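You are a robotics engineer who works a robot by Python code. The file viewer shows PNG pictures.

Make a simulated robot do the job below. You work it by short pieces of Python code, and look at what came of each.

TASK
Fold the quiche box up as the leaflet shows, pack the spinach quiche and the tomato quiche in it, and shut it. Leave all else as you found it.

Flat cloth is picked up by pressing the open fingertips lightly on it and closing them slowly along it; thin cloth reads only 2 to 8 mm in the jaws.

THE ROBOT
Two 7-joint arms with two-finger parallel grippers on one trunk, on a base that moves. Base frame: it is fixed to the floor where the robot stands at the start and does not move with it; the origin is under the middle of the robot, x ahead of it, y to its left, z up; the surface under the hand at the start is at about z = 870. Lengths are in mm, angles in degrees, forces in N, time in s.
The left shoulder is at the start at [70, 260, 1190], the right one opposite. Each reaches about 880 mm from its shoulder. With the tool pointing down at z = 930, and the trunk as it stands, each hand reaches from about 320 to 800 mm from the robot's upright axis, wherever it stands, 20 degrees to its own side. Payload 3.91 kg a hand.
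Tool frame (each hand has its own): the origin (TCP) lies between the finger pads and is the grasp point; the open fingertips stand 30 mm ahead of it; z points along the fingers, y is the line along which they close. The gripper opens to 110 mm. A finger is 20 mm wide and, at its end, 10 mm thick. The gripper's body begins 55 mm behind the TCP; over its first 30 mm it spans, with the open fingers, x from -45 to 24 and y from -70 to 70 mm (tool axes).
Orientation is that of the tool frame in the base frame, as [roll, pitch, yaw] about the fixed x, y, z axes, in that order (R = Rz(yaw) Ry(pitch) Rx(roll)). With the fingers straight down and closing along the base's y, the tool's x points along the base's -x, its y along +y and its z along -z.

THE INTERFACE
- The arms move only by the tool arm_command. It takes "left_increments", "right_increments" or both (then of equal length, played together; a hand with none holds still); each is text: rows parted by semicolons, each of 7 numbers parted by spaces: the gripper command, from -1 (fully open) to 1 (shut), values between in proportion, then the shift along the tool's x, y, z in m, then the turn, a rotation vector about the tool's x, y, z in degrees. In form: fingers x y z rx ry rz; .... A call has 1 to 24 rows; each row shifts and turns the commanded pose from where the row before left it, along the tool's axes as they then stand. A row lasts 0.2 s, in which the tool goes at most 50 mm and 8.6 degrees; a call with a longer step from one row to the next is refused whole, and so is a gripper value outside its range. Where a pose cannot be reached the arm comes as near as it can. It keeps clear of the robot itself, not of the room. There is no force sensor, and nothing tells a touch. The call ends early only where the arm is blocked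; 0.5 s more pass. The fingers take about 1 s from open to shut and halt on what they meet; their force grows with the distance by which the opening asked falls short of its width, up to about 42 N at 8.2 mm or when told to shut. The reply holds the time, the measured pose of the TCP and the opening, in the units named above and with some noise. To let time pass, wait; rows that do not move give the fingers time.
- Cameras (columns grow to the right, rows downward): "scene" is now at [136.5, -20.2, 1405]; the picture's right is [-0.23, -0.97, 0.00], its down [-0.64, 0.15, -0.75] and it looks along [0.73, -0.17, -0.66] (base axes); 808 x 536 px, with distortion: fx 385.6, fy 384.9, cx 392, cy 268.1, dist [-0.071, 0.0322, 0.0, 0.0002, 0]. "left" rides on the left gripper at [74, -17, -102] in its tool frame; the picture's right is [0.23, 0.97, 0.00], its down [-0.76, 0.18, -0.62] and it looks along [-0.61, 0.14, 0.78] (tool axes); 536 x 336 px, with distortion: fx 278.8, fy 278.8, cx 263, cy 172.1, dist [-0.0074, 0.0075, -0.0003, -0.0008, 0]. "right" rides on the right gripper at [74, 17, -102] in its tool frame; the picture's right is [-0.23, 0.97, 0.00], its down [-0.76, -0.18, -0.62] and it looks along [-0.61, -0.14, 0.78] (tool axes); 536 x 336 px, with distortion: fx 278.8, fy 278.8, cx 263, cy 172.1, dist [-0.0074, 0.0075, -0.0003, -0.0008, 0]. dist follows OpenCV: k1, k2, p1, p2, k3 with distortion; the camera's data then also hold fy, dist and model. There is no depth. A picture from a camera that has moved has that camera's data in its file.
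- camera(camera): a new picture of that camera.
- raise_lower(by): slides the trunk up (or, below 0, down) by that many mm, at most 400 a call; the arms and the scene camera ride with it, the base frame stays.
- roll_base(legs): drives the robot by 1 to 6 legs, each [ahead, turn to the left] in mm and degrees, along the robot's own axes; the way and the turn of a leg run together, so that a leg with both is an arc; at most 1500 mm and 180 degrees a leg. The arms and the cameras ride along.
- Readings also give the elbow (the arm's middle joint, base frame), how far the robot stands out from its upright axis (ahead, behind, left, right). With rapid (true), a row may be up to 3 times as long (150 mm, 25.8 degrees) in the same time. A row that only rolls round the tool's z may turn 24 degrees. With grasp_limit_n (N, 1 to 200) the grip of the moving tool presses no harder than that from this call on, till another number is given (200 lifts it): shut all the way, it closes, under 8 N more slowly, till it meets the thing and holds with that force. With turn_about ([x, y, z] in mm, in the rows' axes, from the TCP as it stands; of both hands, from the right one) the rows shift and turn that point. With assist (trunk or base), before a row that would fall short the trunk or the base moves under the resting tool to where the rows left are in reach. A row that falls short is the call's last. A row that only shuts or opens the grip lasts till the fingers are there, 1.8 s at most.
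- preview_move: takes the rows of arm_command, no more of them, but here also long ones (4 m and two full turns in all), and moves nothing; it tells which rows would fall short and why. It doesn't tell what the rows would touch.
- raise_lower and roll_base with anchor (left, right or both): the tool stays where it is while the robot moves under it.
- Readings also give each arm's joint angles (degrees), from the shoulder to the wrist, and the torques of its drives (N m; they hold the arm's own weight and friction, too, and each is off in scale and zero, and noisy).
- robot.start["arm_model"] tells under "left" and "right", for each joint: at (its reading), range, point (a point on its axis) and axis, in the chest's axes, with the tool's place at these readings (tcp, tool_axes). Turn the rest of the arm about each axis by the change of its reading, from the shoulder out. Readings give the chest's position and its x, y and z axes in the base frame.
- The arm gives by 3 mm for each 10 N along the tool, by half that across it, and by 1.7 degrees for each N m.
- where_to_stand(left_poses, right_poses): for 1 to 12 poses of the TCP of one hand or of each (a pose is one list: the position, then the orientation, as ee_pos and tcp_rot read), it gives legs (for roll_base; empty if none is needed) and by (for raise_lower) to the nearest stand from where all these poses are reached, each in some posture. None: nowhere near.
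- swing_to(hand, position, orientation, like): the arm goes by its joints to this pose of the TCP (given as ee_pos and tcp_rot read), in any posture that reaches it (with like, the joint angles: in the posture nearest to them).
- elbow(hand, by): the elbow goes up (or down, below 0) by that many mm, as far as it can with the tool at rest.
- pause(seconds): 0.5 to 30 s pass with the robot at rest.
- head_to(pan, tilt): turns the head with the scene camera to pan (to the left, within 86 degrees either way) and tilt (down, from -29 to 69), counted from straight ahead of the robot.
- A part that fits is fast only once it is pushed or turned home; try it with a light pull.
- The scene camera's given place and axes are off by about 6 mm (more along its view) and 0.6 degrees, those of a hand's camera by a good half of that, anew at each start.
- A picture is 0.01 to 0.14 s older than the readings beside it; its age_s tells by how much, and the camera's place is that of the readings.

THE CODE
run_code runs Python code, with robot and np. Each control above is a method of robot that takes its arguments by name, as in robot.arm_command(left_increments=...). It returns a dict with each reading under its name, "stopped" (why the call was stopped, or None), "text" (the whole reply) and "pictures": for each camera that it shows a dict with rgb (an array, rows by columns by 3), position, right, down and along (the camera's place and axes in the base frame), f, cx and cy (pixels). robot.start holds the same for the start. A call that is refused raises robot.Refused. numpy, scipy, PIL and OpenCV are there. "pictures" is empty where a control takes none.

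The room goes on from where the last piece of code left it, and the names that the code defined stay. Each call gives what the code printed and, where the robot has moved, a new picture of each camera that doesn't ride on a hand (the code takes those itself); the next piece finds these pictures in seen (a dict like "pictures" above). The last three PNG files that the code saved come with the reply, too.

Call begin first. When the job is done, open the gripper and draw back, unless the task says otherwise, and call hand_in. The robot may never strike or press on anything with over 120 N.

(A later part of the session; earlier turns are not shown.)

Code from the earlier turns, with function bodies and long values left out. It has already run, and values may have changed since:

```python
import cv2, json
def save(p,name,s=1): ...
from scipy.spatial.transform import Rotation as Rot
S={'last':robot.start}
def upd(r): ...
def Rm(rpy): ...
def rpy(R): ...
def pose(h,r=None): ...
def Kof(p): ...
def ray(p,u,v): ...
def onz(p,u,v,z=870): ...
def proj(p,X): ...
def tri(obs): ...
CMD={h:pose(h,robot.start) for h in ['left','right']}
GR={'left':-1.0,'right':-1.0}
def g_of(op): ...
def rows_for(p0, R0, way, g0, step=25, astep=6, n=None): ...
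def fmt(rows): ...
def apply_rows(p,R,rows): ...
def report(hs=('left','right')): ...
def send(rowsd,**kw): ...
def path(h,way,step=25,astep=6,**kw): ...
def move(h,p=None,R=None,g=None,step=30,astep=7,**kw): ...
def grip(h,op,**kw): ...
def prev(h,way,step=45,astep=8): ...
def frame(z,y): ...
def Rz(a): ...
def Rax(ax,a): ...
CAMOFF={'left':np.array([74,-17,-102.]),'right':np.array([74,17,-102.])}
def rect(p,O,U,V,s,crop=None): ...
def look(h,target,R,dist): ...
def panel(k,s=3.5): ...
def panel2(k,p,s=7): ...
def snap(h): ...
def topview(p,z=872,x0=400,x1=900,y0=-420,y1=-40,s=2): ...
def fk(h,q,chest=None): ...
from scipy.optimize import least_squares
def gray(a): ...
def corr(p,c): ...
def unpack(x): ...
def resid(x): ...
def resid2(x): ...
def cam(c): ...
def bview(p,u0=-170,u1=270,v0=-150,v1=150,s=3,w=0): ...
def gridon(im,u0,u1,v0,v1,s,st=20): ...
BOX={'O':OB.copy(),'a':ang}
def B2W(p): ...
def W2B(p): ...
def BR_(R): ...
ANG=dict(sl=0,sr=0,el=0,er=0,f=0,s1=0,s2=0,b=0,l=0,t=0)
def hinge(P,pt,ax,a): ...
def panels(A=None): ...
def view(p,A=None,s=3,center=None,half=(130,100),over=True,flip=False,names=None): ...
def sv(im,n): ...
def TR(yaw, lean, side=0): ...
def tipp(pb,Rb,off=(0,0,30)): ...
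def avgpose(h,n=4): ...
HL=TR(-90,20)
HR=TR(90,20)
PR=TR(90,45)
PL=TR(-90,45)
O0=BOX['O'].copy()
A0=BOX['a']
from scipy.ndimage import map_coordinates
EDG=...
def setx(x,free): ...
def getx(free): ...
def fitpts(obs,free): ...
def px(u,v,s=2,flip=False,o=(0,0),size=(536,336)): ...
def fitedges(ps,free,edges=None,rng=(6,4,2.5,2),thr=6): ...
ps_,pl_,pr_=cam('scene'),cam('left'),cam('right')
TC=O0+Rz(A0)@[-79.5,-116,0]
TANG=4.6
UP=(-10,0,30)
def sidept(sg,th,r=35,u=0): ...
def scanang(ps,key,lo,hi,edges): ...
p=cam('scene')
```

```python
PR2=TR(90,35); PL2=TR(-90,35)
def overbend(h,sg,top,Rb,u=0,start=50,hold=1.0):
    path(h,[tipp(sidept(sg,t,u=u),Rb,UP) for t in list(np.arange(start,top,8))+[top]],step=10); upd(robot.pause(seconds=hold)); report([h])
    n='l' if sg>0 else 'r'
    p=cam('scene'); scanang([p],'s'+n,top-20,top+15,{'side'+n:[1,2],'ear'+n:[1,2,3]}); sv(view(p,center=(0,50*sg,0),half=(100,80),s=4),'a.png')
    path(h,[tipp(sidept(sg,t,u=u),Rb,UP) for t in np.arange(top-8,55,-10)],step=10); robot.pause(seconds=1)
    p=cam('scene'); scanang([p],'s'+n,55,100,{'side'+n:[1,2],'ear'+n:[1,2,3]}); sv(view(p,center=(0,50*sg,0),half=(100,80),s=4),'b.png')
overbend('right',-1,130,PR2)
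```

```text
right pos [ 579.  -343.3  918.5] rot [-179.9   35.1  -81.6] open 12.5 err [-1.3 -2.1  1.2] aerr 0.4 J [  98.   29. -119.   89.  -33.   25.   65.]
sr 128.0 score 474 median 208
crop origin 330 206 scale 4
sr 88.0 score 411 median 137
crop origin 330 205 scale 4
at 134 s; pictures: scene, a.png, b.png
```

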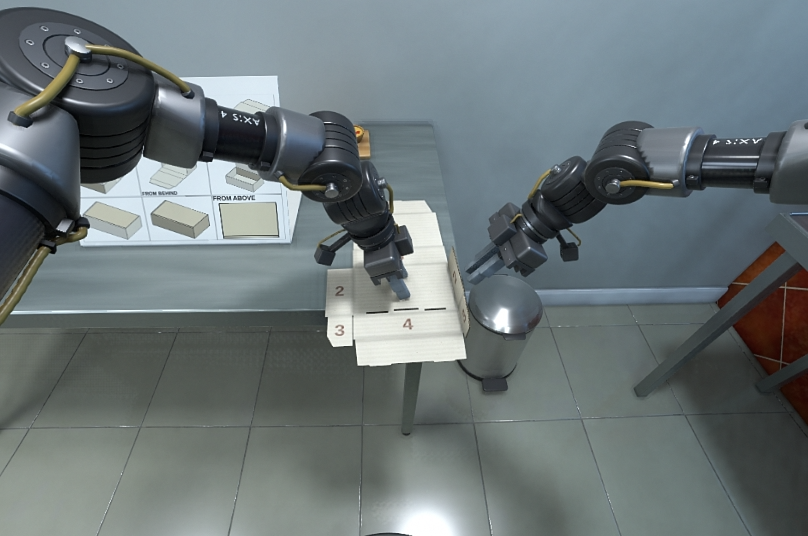

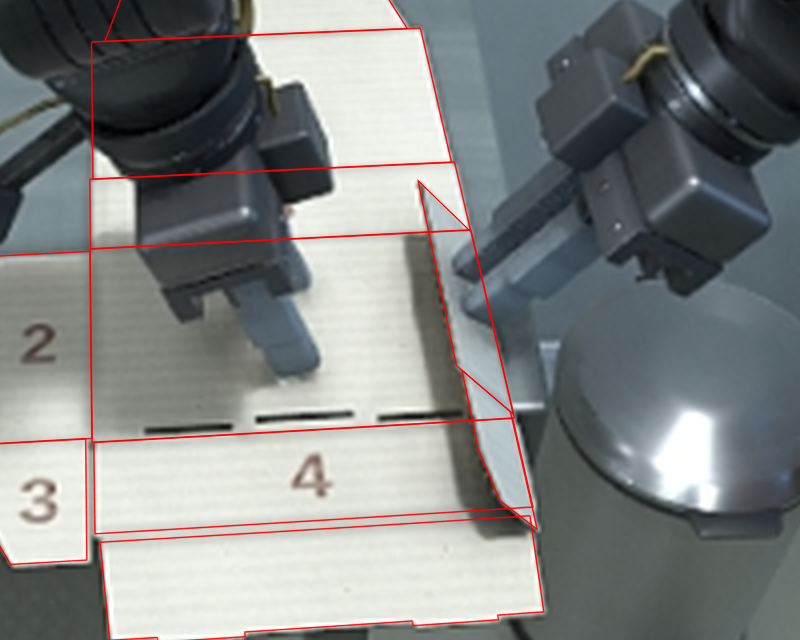

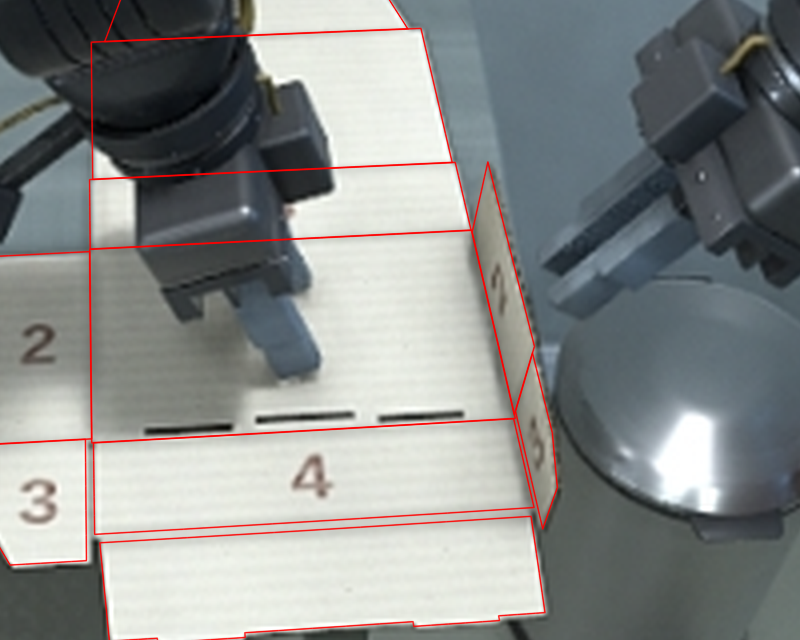

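```python
overbend('right',-1,132.5,PR2,start=80)
path('right',[tipp([0,-115,80],PR2,UP)])
path('left',[tipp([2,10,15],HL,(10,0,30)),tipp([2,10,70],HL,(10,0,30))],step=15)
path('left',[(*tipp([-60,150,70],PL,UP),g_of(0))])
path('right',[(*tipp([18,5,75],HR,(10,0,30)),g_of(35)),tipp([18,5,8],HR,(10,0,30))],step=20)
def press(h,pb,Rb,off=(10,0,30),depth=3.5):
    move(h,*tipp([pb[0],pb[1],5],Rb,off),step=15); p,t0=avgpose(h,2); e0=p-CMD[h][0]
    move(h,*tipp([pb[0],pb[1],-depth-e0[2]],Rb,off),step=3); p,t=avgpose(h,2); e=p-CMD[h][0]
    print(h,'free err',e0,'pressed err',e,'dtorque',(t-t0).round(1))
press('right',[18,5],HR)
d=Rz(BOX['a'])@np.array([-12,0,0.]); move('right',CMD['right'][0]+d,step=3); BOX['O']+=d*.8
p=cam('scene'); fitedges([p],['x','y','a','sr']); report()
sv(view(p,center=(30,0,0),half=(160,120),s=4),'a.png'); print(W2B(O0+Rz(A0)@[-65.5,135,0]))
sv(view(cam('left'),s=2,flip=True),'b.png')
```

```text
right pos [ 580.1 -340.6  918.4] rot [179.9  35.1 -81.4] open 12.5 err [-0.  -0.6  2.1] aerr 0.1 J [  98.   28. -120.   89.  -32.   25.   66.]
sr 130.5 score 477 median 199
crop origin 330 205 scale 4
sr 96.0 score 328 median 131
crop origin 331 205 scale 4
right free err [-1.6  0.4 -0.2] pressed err [-1.  -0.9  2.8] dtorque [-3.   0.8 -2.8 -0.3 -0.7 -0.4 -0. ]
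edgefit {'x': np.float64(556.6), 'y': np.float64(-251.7), 'a': np.float64(8.6), 'sr': np.float64(96.2)} n 222 inl 202
left pos [477.8 -83.7 957. ] rot [-179.9   44.9   98.6] open 0.3 err [-2.3 -1.   0.9] aerr 0.2 J [ 103.   46. -122.  114.  -22.   14.   75.]
right pos [ 572.6 -245.3  903.7] rot [-179.7   19.9  -81.3] open 12.5 err [ 0.9 -0.4  3.4] aerr 0.3 J [ 101.    8. -121.   82.  -42.   20.   76.]
crop origin 241 157 scale 4
[-22.8 146.8   0. ]
at 153 s; pictures: scene, a.png, b.png
```

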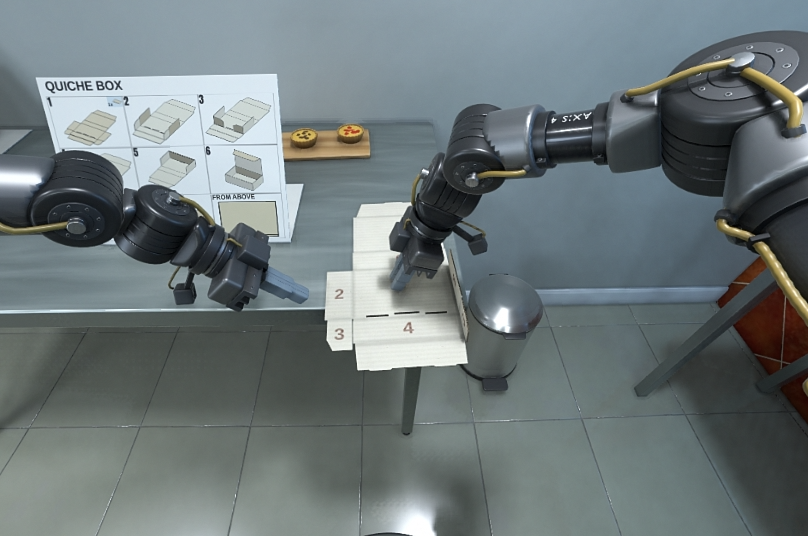

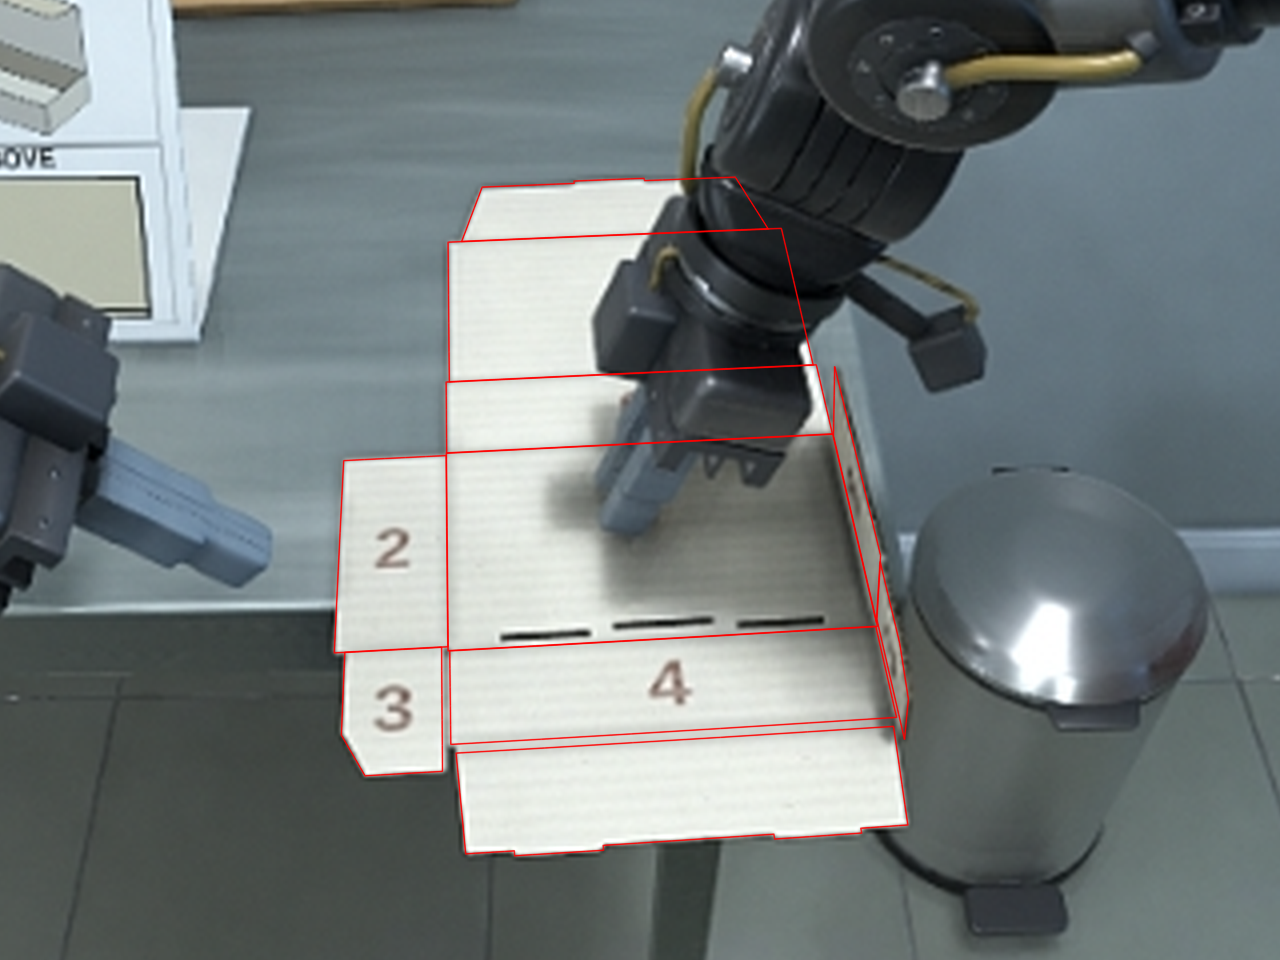

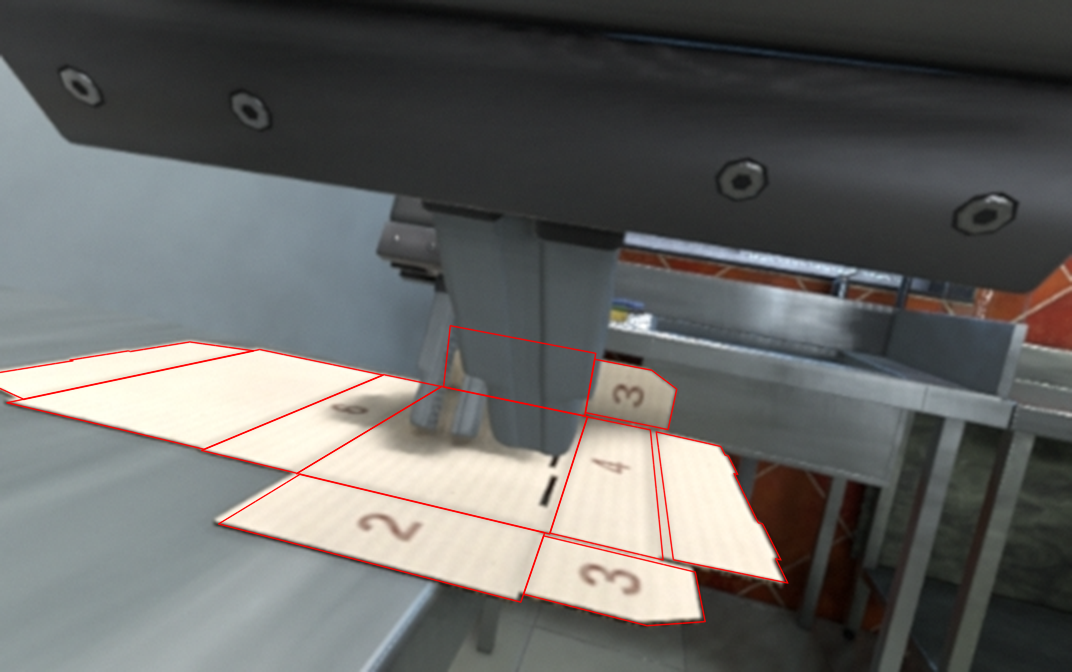

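```python
move('right',CMD['right'][0]+[0,0,10],step=5); grip('right',40); press('right',[12,10],HR,depth=4.5)
p=cam('scene'); fitedges([p],['x','y','a'])
path('left',[tipp([-46,160,20],PL,UP)],step=20)
path('left',[tipp([-46,148,-16],PL,UP),tipp([-46,123,-16],PL,UP)],step=8); report(['left'])
sv(view(cam('scene'),center=(0,80,0),half=(130,100),s=4),'a.png')
path('left',[tipp(sidept(1,t,u=-46),PL,UP) for t in range(-20,41,5)],step=10); report()
sv(view(cam('scene'),{'sl':40},center=(0,50,0),half=(130,100),s=4),'b.png')
```

```text
right free err [-2.3 -2.2  0.7] pressed err [-1.5 -0.7  4.6] dtorque [-5.  -1.7 -3.   1.8 -0.6  0.1  0. ]
edgefit {'x': np.float64(555.5), 'y': np.float64(-251.7), 'a': np.float64(8.6)} n 220 inl 200
left pos [ 486.8 -109.7  870.2] rot [180.   44.9  98.6] open 0.3 err [-0.5 -0.7  0.1] aerr 0.1 J [  92.   39. -124.  107.  -16.    9.   70.]
crop origin 227 192 scale 4
left pos [ 488.  -116.4  908.3] rot [179.8  44.8  98.5] open 0.3 err [-0.3 -0.6  1.4] aerr 0.2 J [  96.   40. -122.  110.  -19.    9.   74.]
right pos [ 565.4 -241.6  903. ] rot [-179.9   19.8  -81.3] open 40.4 err [-1.7 -0.8  4.6] aerr 0.2 J [ 101.    8. -121.   83.  -42.   20.   78.]
crop origin 244 192 scale 4
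at 165 s; pictures: scene, a.png, b.png
```

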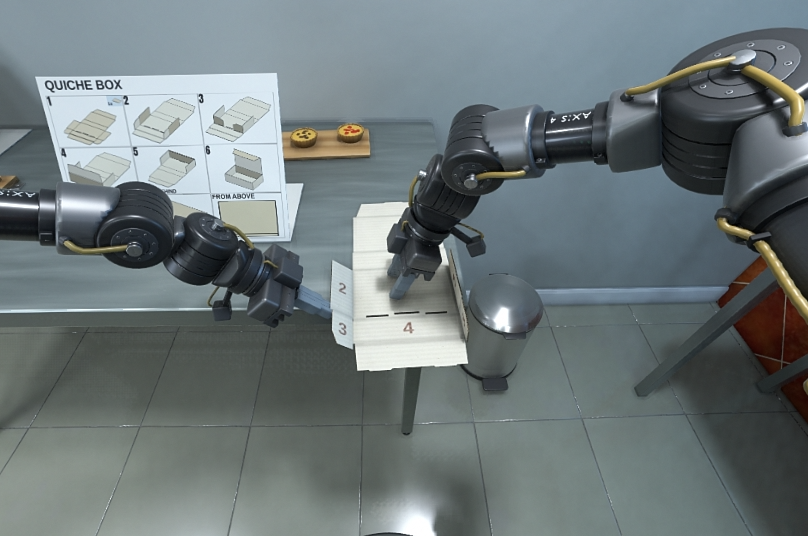

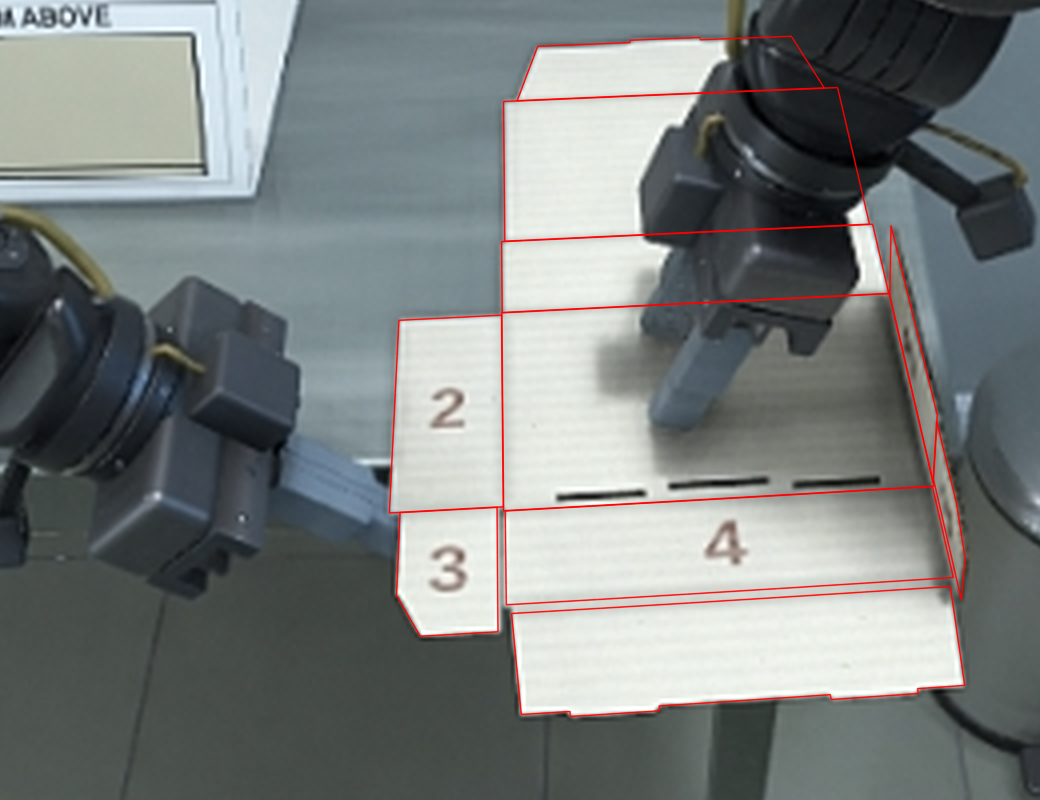

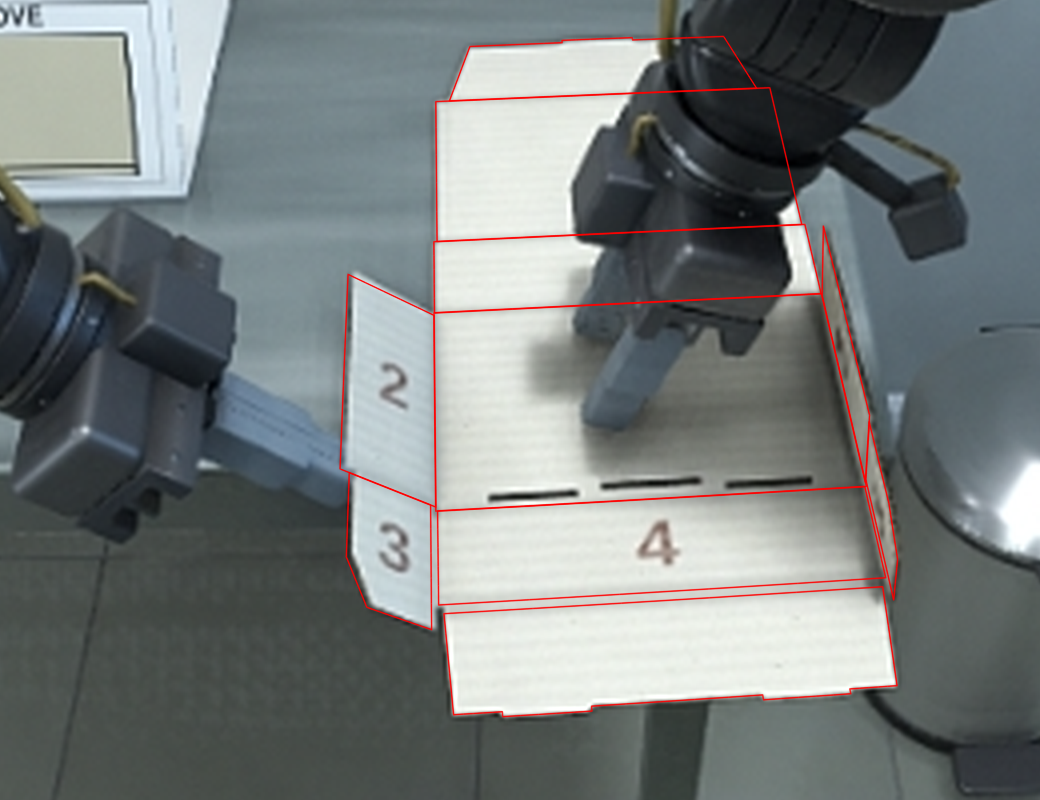

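```python
path('left',[tipp(sidept(1,t,u=-46),PL,UP) for t in list(range(45,91,9))+[80,70,60,50,40]],step=10)
path('left',[tipp(sidept(1,38,u=-5),PL2,UP)],step=15)
overbend('left',1,129,PL2,u=-5,start=45)
p=cam('scene'); fitedges([p],['x','y','a','sl']); sv(view(p,center=(0,0,0),half=(130,100),s=5,over=False),'c.png')
```

```text
left pos [ 535.3 -159.7  918.4] rot [179.8  35.   98.4] open 0.3 err [-1.3  1.   0.7] aerr 0.2 J [  99.   26. -120.   99.  -28.   11.   81.]
sl 134.0 score 383 median 151
crop origin 274 213 scale 4
sl 95.0 score 434 median 126
crop origin 274 213 scale 4
edgefit {'x': np.float64(555.2), 'y': np.float64(-251.8), 'a': np.float64(8.8), 'sl': np.float64(95.1)} n 213 inl 193
crop origin 273 192 scale 5
at 175 s; pictures: scene, a.png, b.png, c.png
```

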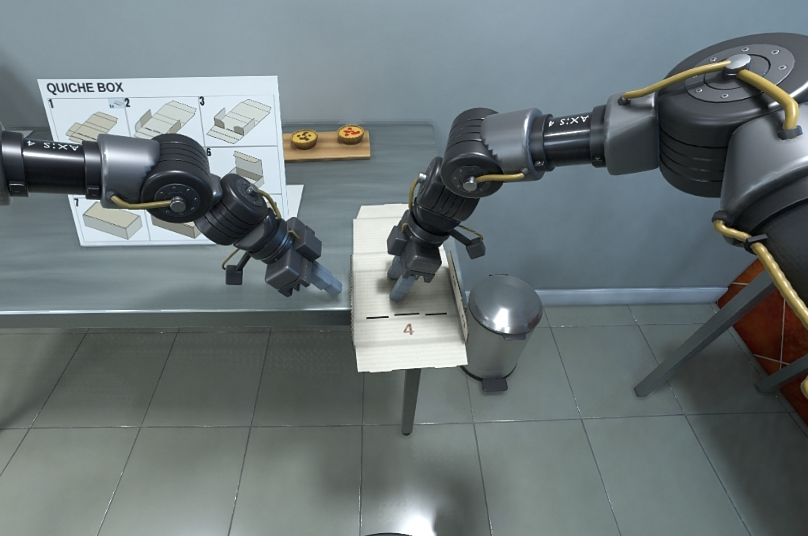

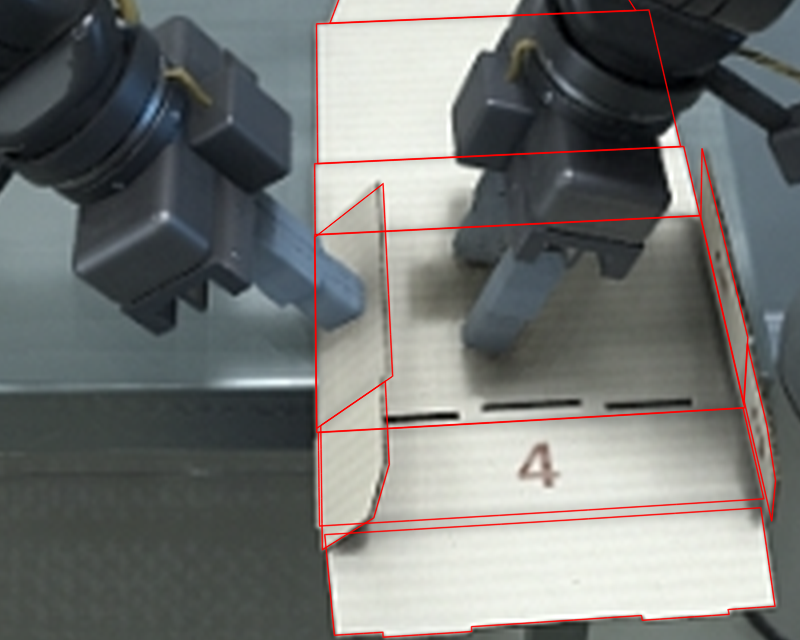

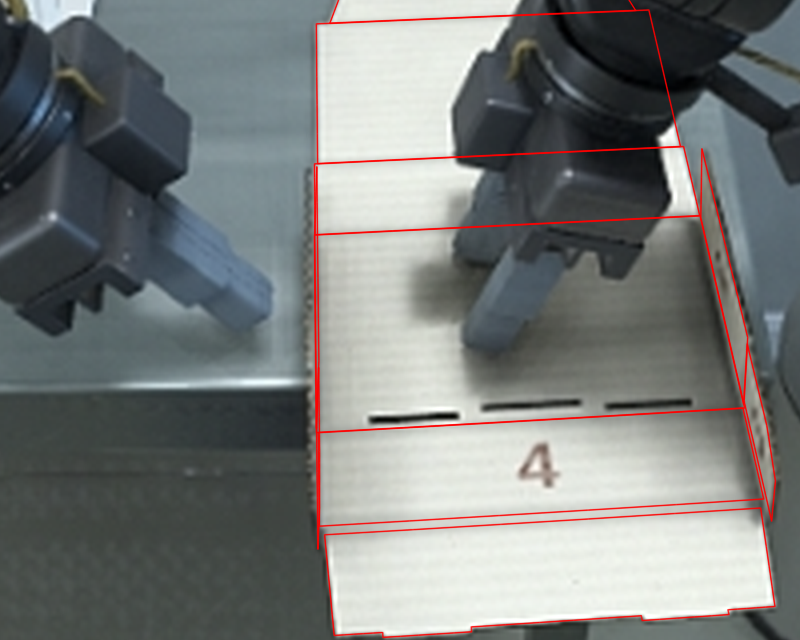

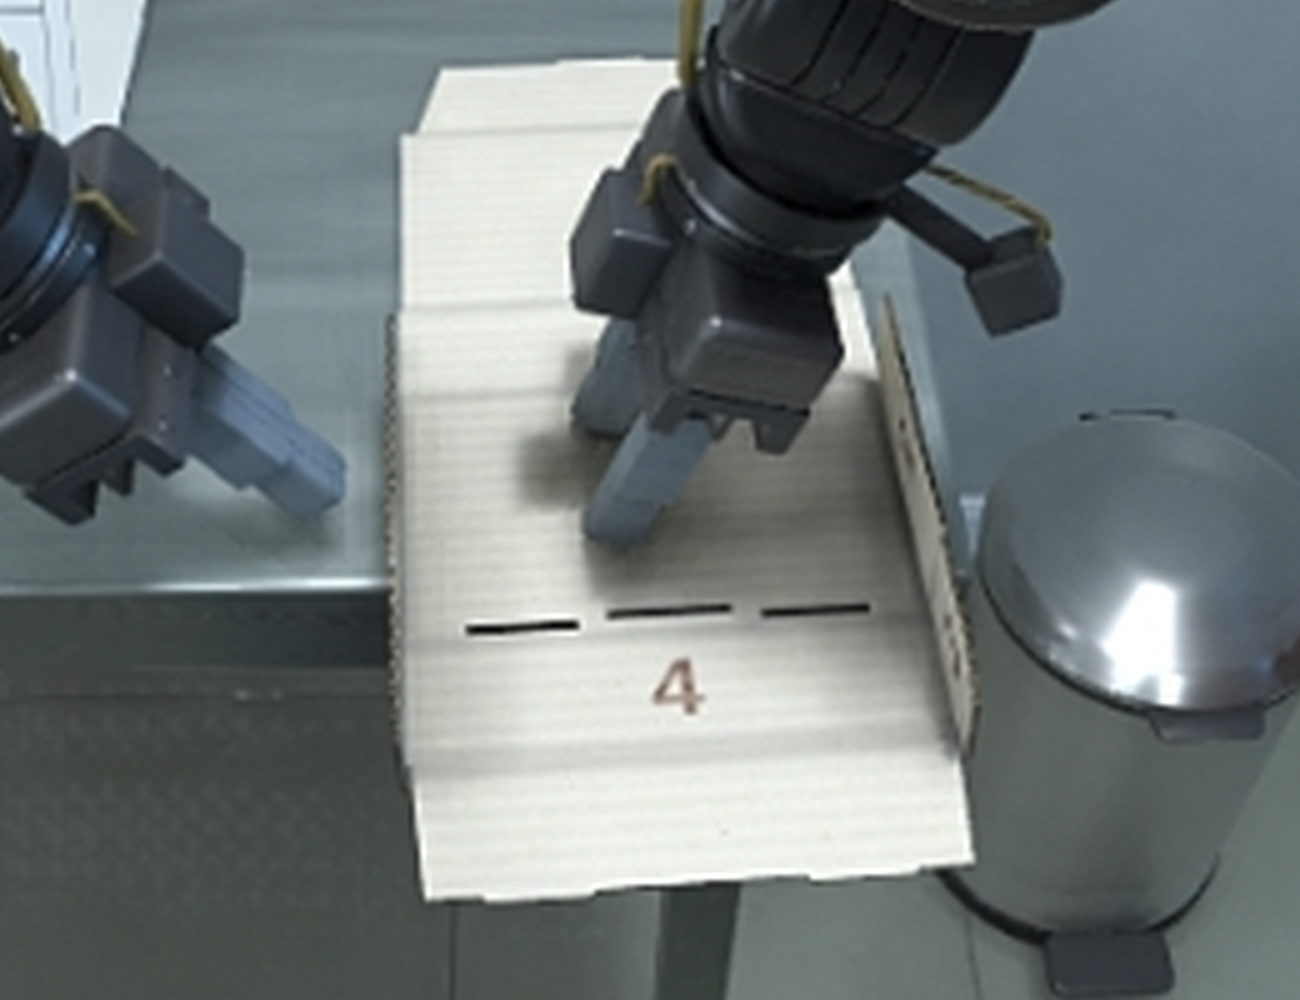

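```python
from scipy.spatial import cKDTree
def boxpts(x,y,z,d=4):
    g=[np.linspace(a,b,max(2,int(abs(b-a)/d)+1)) for a,b in (x,y,z)]
    X,Y,Z=np.meshgrid(*g,indexing='ij'); m=np.zeros(X.shape,bool); m[[0,-1]]=1;m[:,[0,-1]]=1;m[:,:,[0,-1]]=1
    return np.stack([X[m],Y[m],Z[m]],1)
def cyl(r,z,d=6):
    return np.array([[r*np.cos(a),r*np.sin(a),zz] for zz in np.arange(z[0],z[1]+.1,d) for a in np.linspace(0,2*np.pi,int(6.3*r/d),endpoint=False)])
def fingers(op):
    return np.vstack([boxpts((-10,10),(s*op/2,s*(op/2+10)),(5,30),2) for s in(1,-1)]+[boxpts((-10,10),(s*op/2,s*(op/2+16)),(-55,5),3) for s in(1,-1)])
_body={}
def body(h):
    if h not in _body:
        c=CAMOFF[h]
        _body[h]=np.vstack([boxpts((-24,24),(-66,66),(-70,-55)),boxpts((-27,27),(-66,66),(-108,-70)),boxpts((-46,-24),(-24,24),(-118,-72)),cyl(40,(-160,-108)),cyl(58,(-290,-160)),
          boxpts((c[0]-15,c[0]+22),(c[1]-18,c[1]+18),(c[2]-24,c[2]+10)),np.linspace(c+[0,0,-15],[35,0,-140],12)])
    return _body[h]
def handpts(h,p,R,op,part='all'):
    P={'all':np.vstack([fingers(op),body(h)]),'f':fingers(op),'b':body(h)}[part]; return P@R.T+p
def opof(h): return (1-GR[h])*55
def hh(pl,pr,ol=None,orr=None):
    A=handpts('left',*pl[:2],opof('left') if ol is None else ol);B=handpts('right',*pr[:2],opof('right') if orr is None else orr)
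    return round(float(cKDTree(A).query(B)[0].min()),1)
def panelpts(A=None,names=None,d=2.5):
    out={}
    for n,Pn in panels(A).items():
        if names and n not in names: continue
        c=Pn.mean(0);L=[]
        for a,b in zip(Pn,np.roll(Pn,-1,0)):
            m=int(max(np.linalg.norm(a-c),np.linalg.norm(b-c))/d)+1
            for t in np.linspace(0,1,m):
                aa,bb=c+(a-c)*t,c+(b-c)*t; L.append(np.linspace(aa,bb,int(np.linalg.norm(aa-bb)/d)+2))
        out[n]=B2W(np.vstack(L))
    return out
def clr(h,ps,op=None,A=None,part='all',lim=15):
    H=handpts(h,*ps[:2],opof(h) if op is None else op,part); T=cKDTree(H)
    o={n:round(float(T.query(P)[0].min()),1) for n,P in panelpts(A).items()}
    q=(H-TC)@Rz(TANG); dz=np.stack([np.maximum(-q[:,0],0),np.maximum(-q[:,1],0),np.maximum(H[:,2]-870,0)],1)
    o['table']=round(float(np.linalg.norm(dz,axis=1).min()),1)
    return {k:v for k,v in o.items() if v<lim}
path('left',[tipp([-5,130,90],PL2,UP)])
Rv=TR(-15,30); tp=tipp([-110,75,45],Rv)
print(prev('left',[tp]),hh(tp,CMD['right']),clr('left',tp))
path('left',[(*tipp([-110,100,90],Rv),g_of(110))]); report(['left'])
p=snapL=cam('left'); sv(view(p,{'sl':90,'sr':90},s=3,flip=True),'a.png')
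```

```text
left hand would fall short: row 1 (row 1: joint 7 at its end (1 is at the shoulder); short by 38.0 mm and 19.0 degrees; another posture of the arm reaches the last pose; with assist the robot looks for a place from which the rows are in reach) 80.6 {'earl': 9.9}
left pos [ 442.5 -150.2  985.9] rot [-179.3   31.4  155.1] open 110.0 err [26.2 17.9 -2.1] aerr 19.1 J [ 118.   14. -123.  135.  -49.  -28.  173.]
at 179 s; pictures: scene, a.png
```

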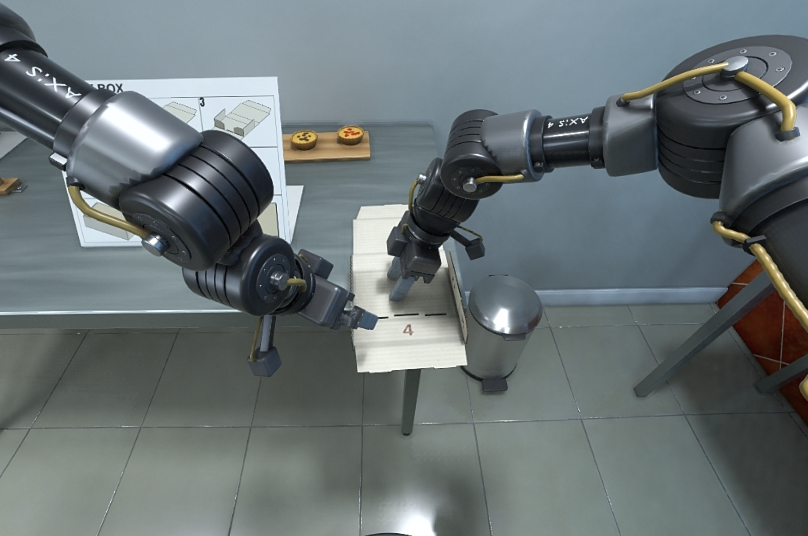

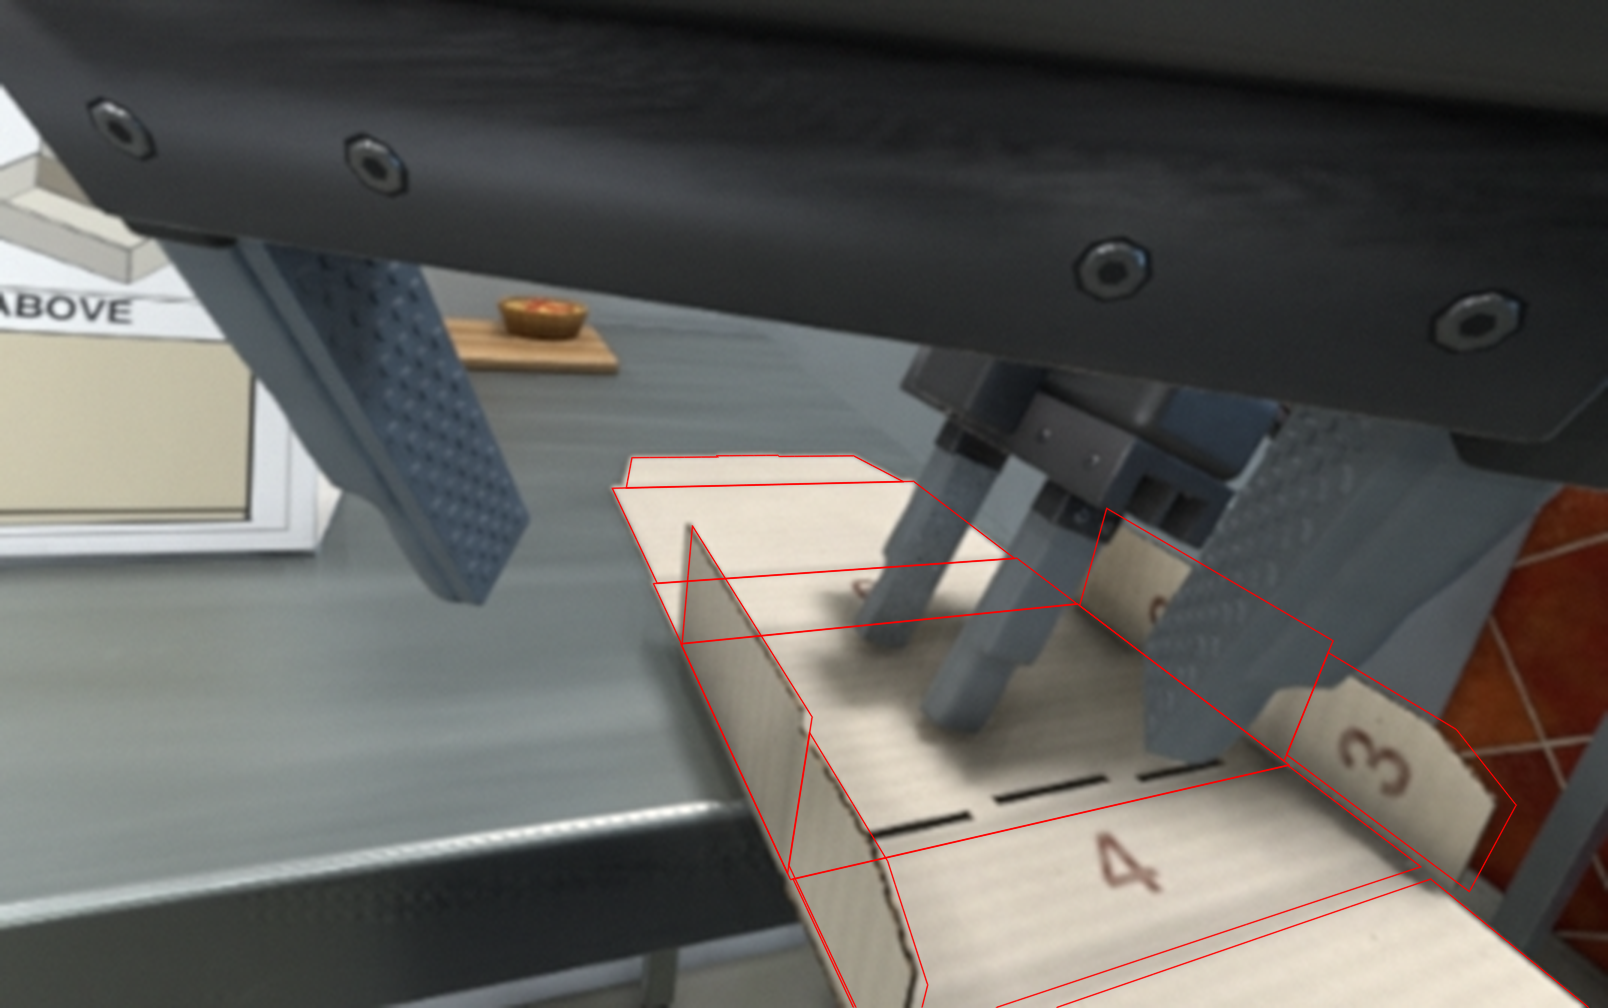

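```python
class Short(Exception): pass
def send(rowsd,check=True,**kw):
    n=max(len(v) for v in rowsd.values())
    for h in rowsd:
        rowsd[h]=list(rowsd[h])+[(rowsd[h][-1][0],0,0,0,0,0,0)]*(n-len(rowsd[h]))
    for i in range(0,n,24):
        args={h+'_increments':fmt(v[i:i+24]) for h,v in rowsd.items()}
        if check and any(abs(x)>1e-9 for v in rowsd.values() for r in v[i:i+24] for x in r[1:]):
            tx=robot.preview_move(**args)['text']
            if 'every row is in reach' not in tx: raise Short(tx)
        r=robot.arm_command(**args,**kw); upd(r)
        for h,v in rowsd.items():
            CMD[h]=apply_rows(*CMD[h],v[i:i+24]); GR[h]=v[i:i+24][-1][0]
        if r['stopped']:
            print('STOPPED',r['stopped'])
            for h in rowsd: CMD[h]=pose(h)
            raise Short(r['stopped'])
        for h in rowsd:
            if np.linalg.norm(pose(h)[0]-CMD[h][0])>12: print('WARNING far from command',h,pose(h)[0]-CMD[h][0],r['text'][:300])
    return r
def path(h,way,step=25,astep=6,**kw):
    W=[];g=GR[h];R=CMD[h][1]
    for w in way:
        if len(w)>1 and w[1] is not None: R=w[1]
        if len(w)>2 and w[2] is not None: g=w[2]
        W.append((w[0],R,g))
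    rows,_,_=rows_for(*CMD[h],W,GR[h],step,astep)
    return send({h:rows},**kw)
def resync(h,n=6):
    ps=[];Rs=[]
    for i in range(n):
        upd(robot.pause(seconds=0.5)); p,R=pose(h); ps.append(p);Rs.append(R)
    CMD[h]=(np.mean(ps,0),Rot.from_matrix(np.array(Rs)).mean().as_matrix())
print(S['last']['text'][-400:])
CMD['left']=pose('left')
move('left',CMD['left'][0]+[0,10,15],Rz(-10)@CMD['left'][1],check=False); report(['left'])
resync('left')
move('left',*tipp([-90,125,80],TR(-75,20)),g=g_of(0)); report(['left'])
```

```text
4, -0.24, -0.11]
right_elbow: [464.6, -519.9, 1254.1]
left joints allow a turn about the tool's z of: [340.0, 0.0]
trunk travel left (down, up): [-712.0, 228.0]
robot x, y, heading: [-3.0, -273.6, 4.6]
stands out: [629.0, 284.0, 409.0, 362.0]
chest position: [-3.3, -270.2, 1201.4]
chest axes: [[0.9969, 0.0784, 0.0008], [-0.0784, 0.9969, 0.0001], [-0.0008, -0.0002, 1.0]]
head pan, tilt: [0.0, 48.1]
left pos [ 444.2 -140.4 1001.2] rot [-179.3   31.1  145.1] open 110.0 err [ 1.7 -0.2  0.3] aerr 0.3 J [ 118.   22. -121.  134.  -45.  -22.  155.]
left pos [ 442.1 -132.2  979. ] rot [-179.9   20.1  113.5] open 0.0 err [-1.   0.4 -1.2] aerr 0.3 J [ 116.   25. -122.  124.  -42.   -0.  115.]
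at 185 s; pictures: scene
```

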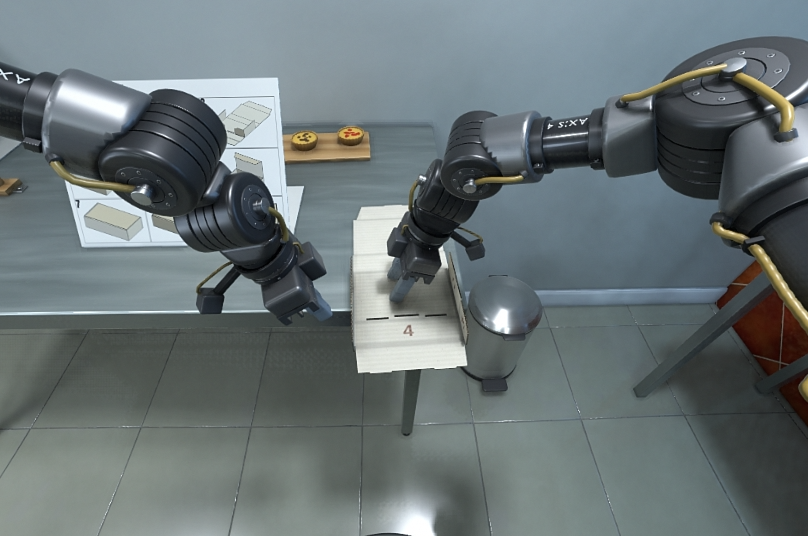

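```python
def earpose(sg,phi,r=40,w=14,gap=0,y0=75,y1=38,lean=12):
    yaw=-sg*(y0+(y1-y0)*np.clip(phi/110,0,1)); Rb=TR(yaw,lean)
    f=np.radians(phi); d=np.array([-np.cos(f),-sg*np.sin(f),0]); n=np.array([-np.sin(f),sg*np.cos(f),0])
    Fp=(fingers(0)-[0,0,30])@Rb.T; Fp=Fp[Fp[:,2]+w<42]
    sup=(-Fp@n).max()
    c=np.array([-52,88.7*sg,w])+d*r+n*(sup+1+gap)
    return tipp(c,Rb)
for phi in (0,45,90,110,130):
    ps=earpose(1,phi); print(phi,W2B(ps[0]),hh(ps,CMD['right']),clr('left',ps,A={'el':phi}))
print(prev('left',[earpose(1,f) for f in (0,45,90,130)]))
```

```text
0 [-93.6 107.8  43.3] 77.6 {'earl': 2.5}
45 [-92.6  75.   43.3] 50.3 {'earl': 2.2, 'inner': 11.9, 'front': 11.9}
90 [-71.9  53.1  43.3] 18.7 {'earl': 1.8, 'front': 11.9}
110 [-59.2  49.1  43.3] 8.8 {'base': 12.1, 'earl': 1.4, 'front': 11.9}
130 [-44.7  50.6  43.3] 6.6 {'base': 11.9, 'sidel': 14.6, 'earl': 0.6, 'front': 12.0}
every row is in reach
at 185 s; pictures: scene
```

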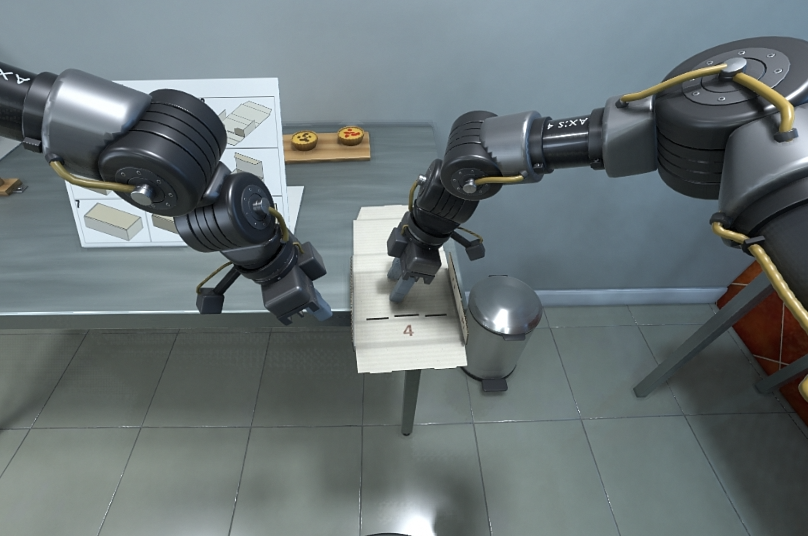

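```python
ANG.update(sl=90,sr=91)
path('right',[(CMD['right'][0]+[0,0,12],),tipp([15,-28,8],HR,(10,0,30))],step=12); press('right',[15,-28],HR,depth=4.5)
p=cam('scene'); fitedges([p],['x','y','a'],{k:v for k,v in EDG.items() if k[:3] not in('sid','ear')})
print(clr('right',CMD['right']),hh(earpose(1,130),CMD['right']))
ps=earpose(1,0,gap=12); path('left',[(ps[0]+[0,0,45],ps[1]),ps],step=20)
path('left',[earpose(1,f,w=14+2*f/90) for f in range(0,71,7)],step=10); report()
p=cam('scene'); scanang([p],'el',50,90,{'earl':[1,2,3]}); sv(view(p,center=(-30,30,0),half=(110,80),s=5),'a.png')
sv(view(cam('left'),s=2,flip=True),'b.png')
```

```text
right free err [ 0.4 -2.  -0. ] pressed err [-1.4 -0.6  4.3] dtorque [-4.7 -2.6 -2.3  1.1 -0.1 -0.1 -0. ]
edgefit {'x': np.float64(554.8), 'y': np.float64(-252.0), 'a': np.float64(8.7)} n 138 inl 128
{'base': 0.3, 'back': 8.6, 'table': 0.0} 31.3
left pos [ 463.4 -206.4  917.6] rot [179.7  12.  137. ] open 0.0 err [ 0.1 -2.   0.7] aerr 0.3 J [ 107.    5. -121.  111.  -50.   -4.  146.]
right pos [ 572.7 -278.9  902.8] rot [-179.9   20.   -81.3] open 40.5 err [-1.7 -0.8  3.7] aerr 0.1 J [ 100.   12. -122.   84.  -42.   19.   74.]
el 52.0 score 94 median 66
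crop origin 277 228 scale 5
at 194 s; pictures: scene, a.png, b.png
```

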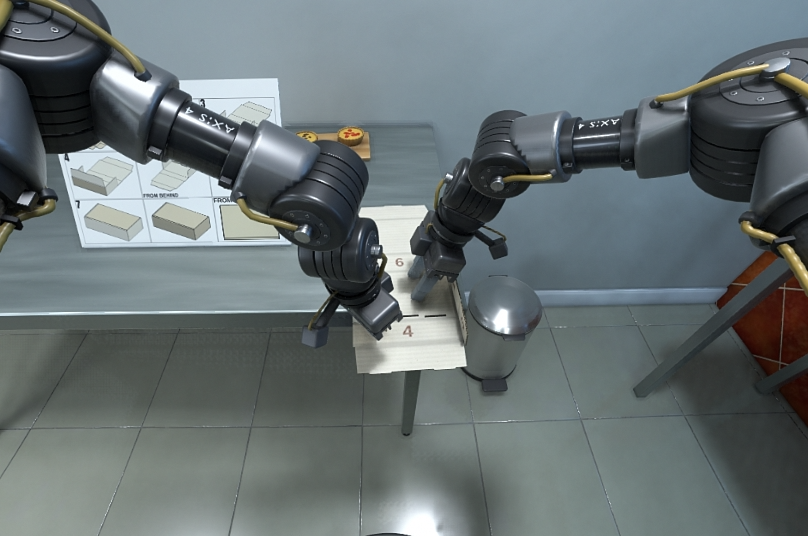

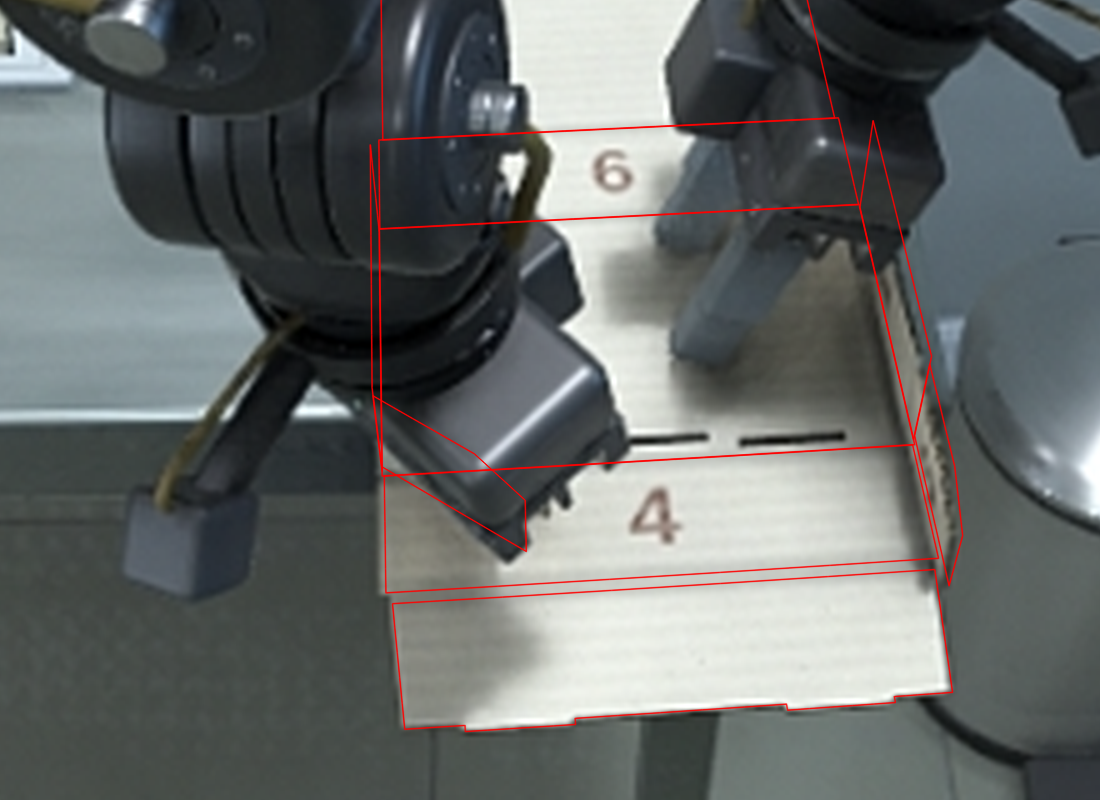

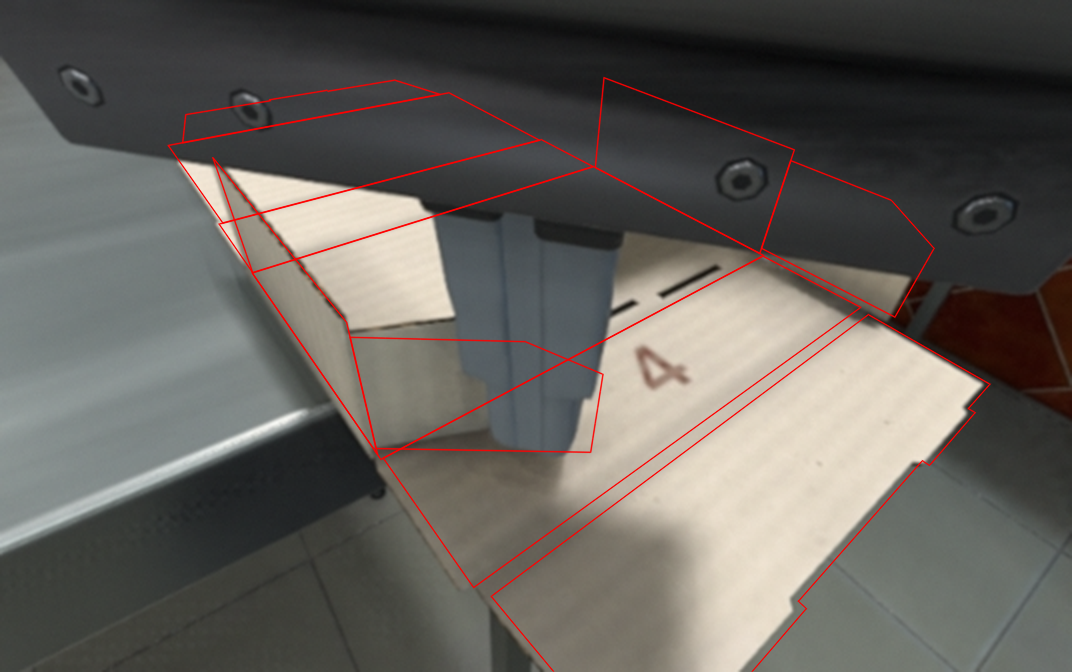

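```python
path('left',[earpose(1,f,w=16) for f in list(range(77,126,7))+[127]],step=10); upd(robot.pause(seconds=1)); report(['left'])
p=cam('left'); sv(view(p,{'el':125},s=2,flip=True),'a.png')
path('left',[earpose(1,f,w=16) for f in range(120,59,-10)],step=10)
move('left',CMD['left'][0]+Rz(BOX['a'])@[-10,10,55]); 
move('left',*tipp([-60,150,90],TR(-90,20)))
p=cam('scene'); scanang([p],'el',60,100,{'earl':[1,2,3]}); sv(view(p,center=(-30,30,0),half=(110,80),s=5),'b.png')
sv(view(cam('left'),s=2,flip=True),'c.png')
```

```text
left pos [ 500.8 -211.7  918. ] rot [179.8  12.1 150.3] open 0.0 err [-0.6 -2.6  0.7] aerr 0.4 J [ 107.    3. -120.  103.  -53.   -0.  154.]
el 83.0 score 164 median 71
crop origin 277 228 scale 5
at 201 s; pictures: scene, a.png, b.png, c.png
```

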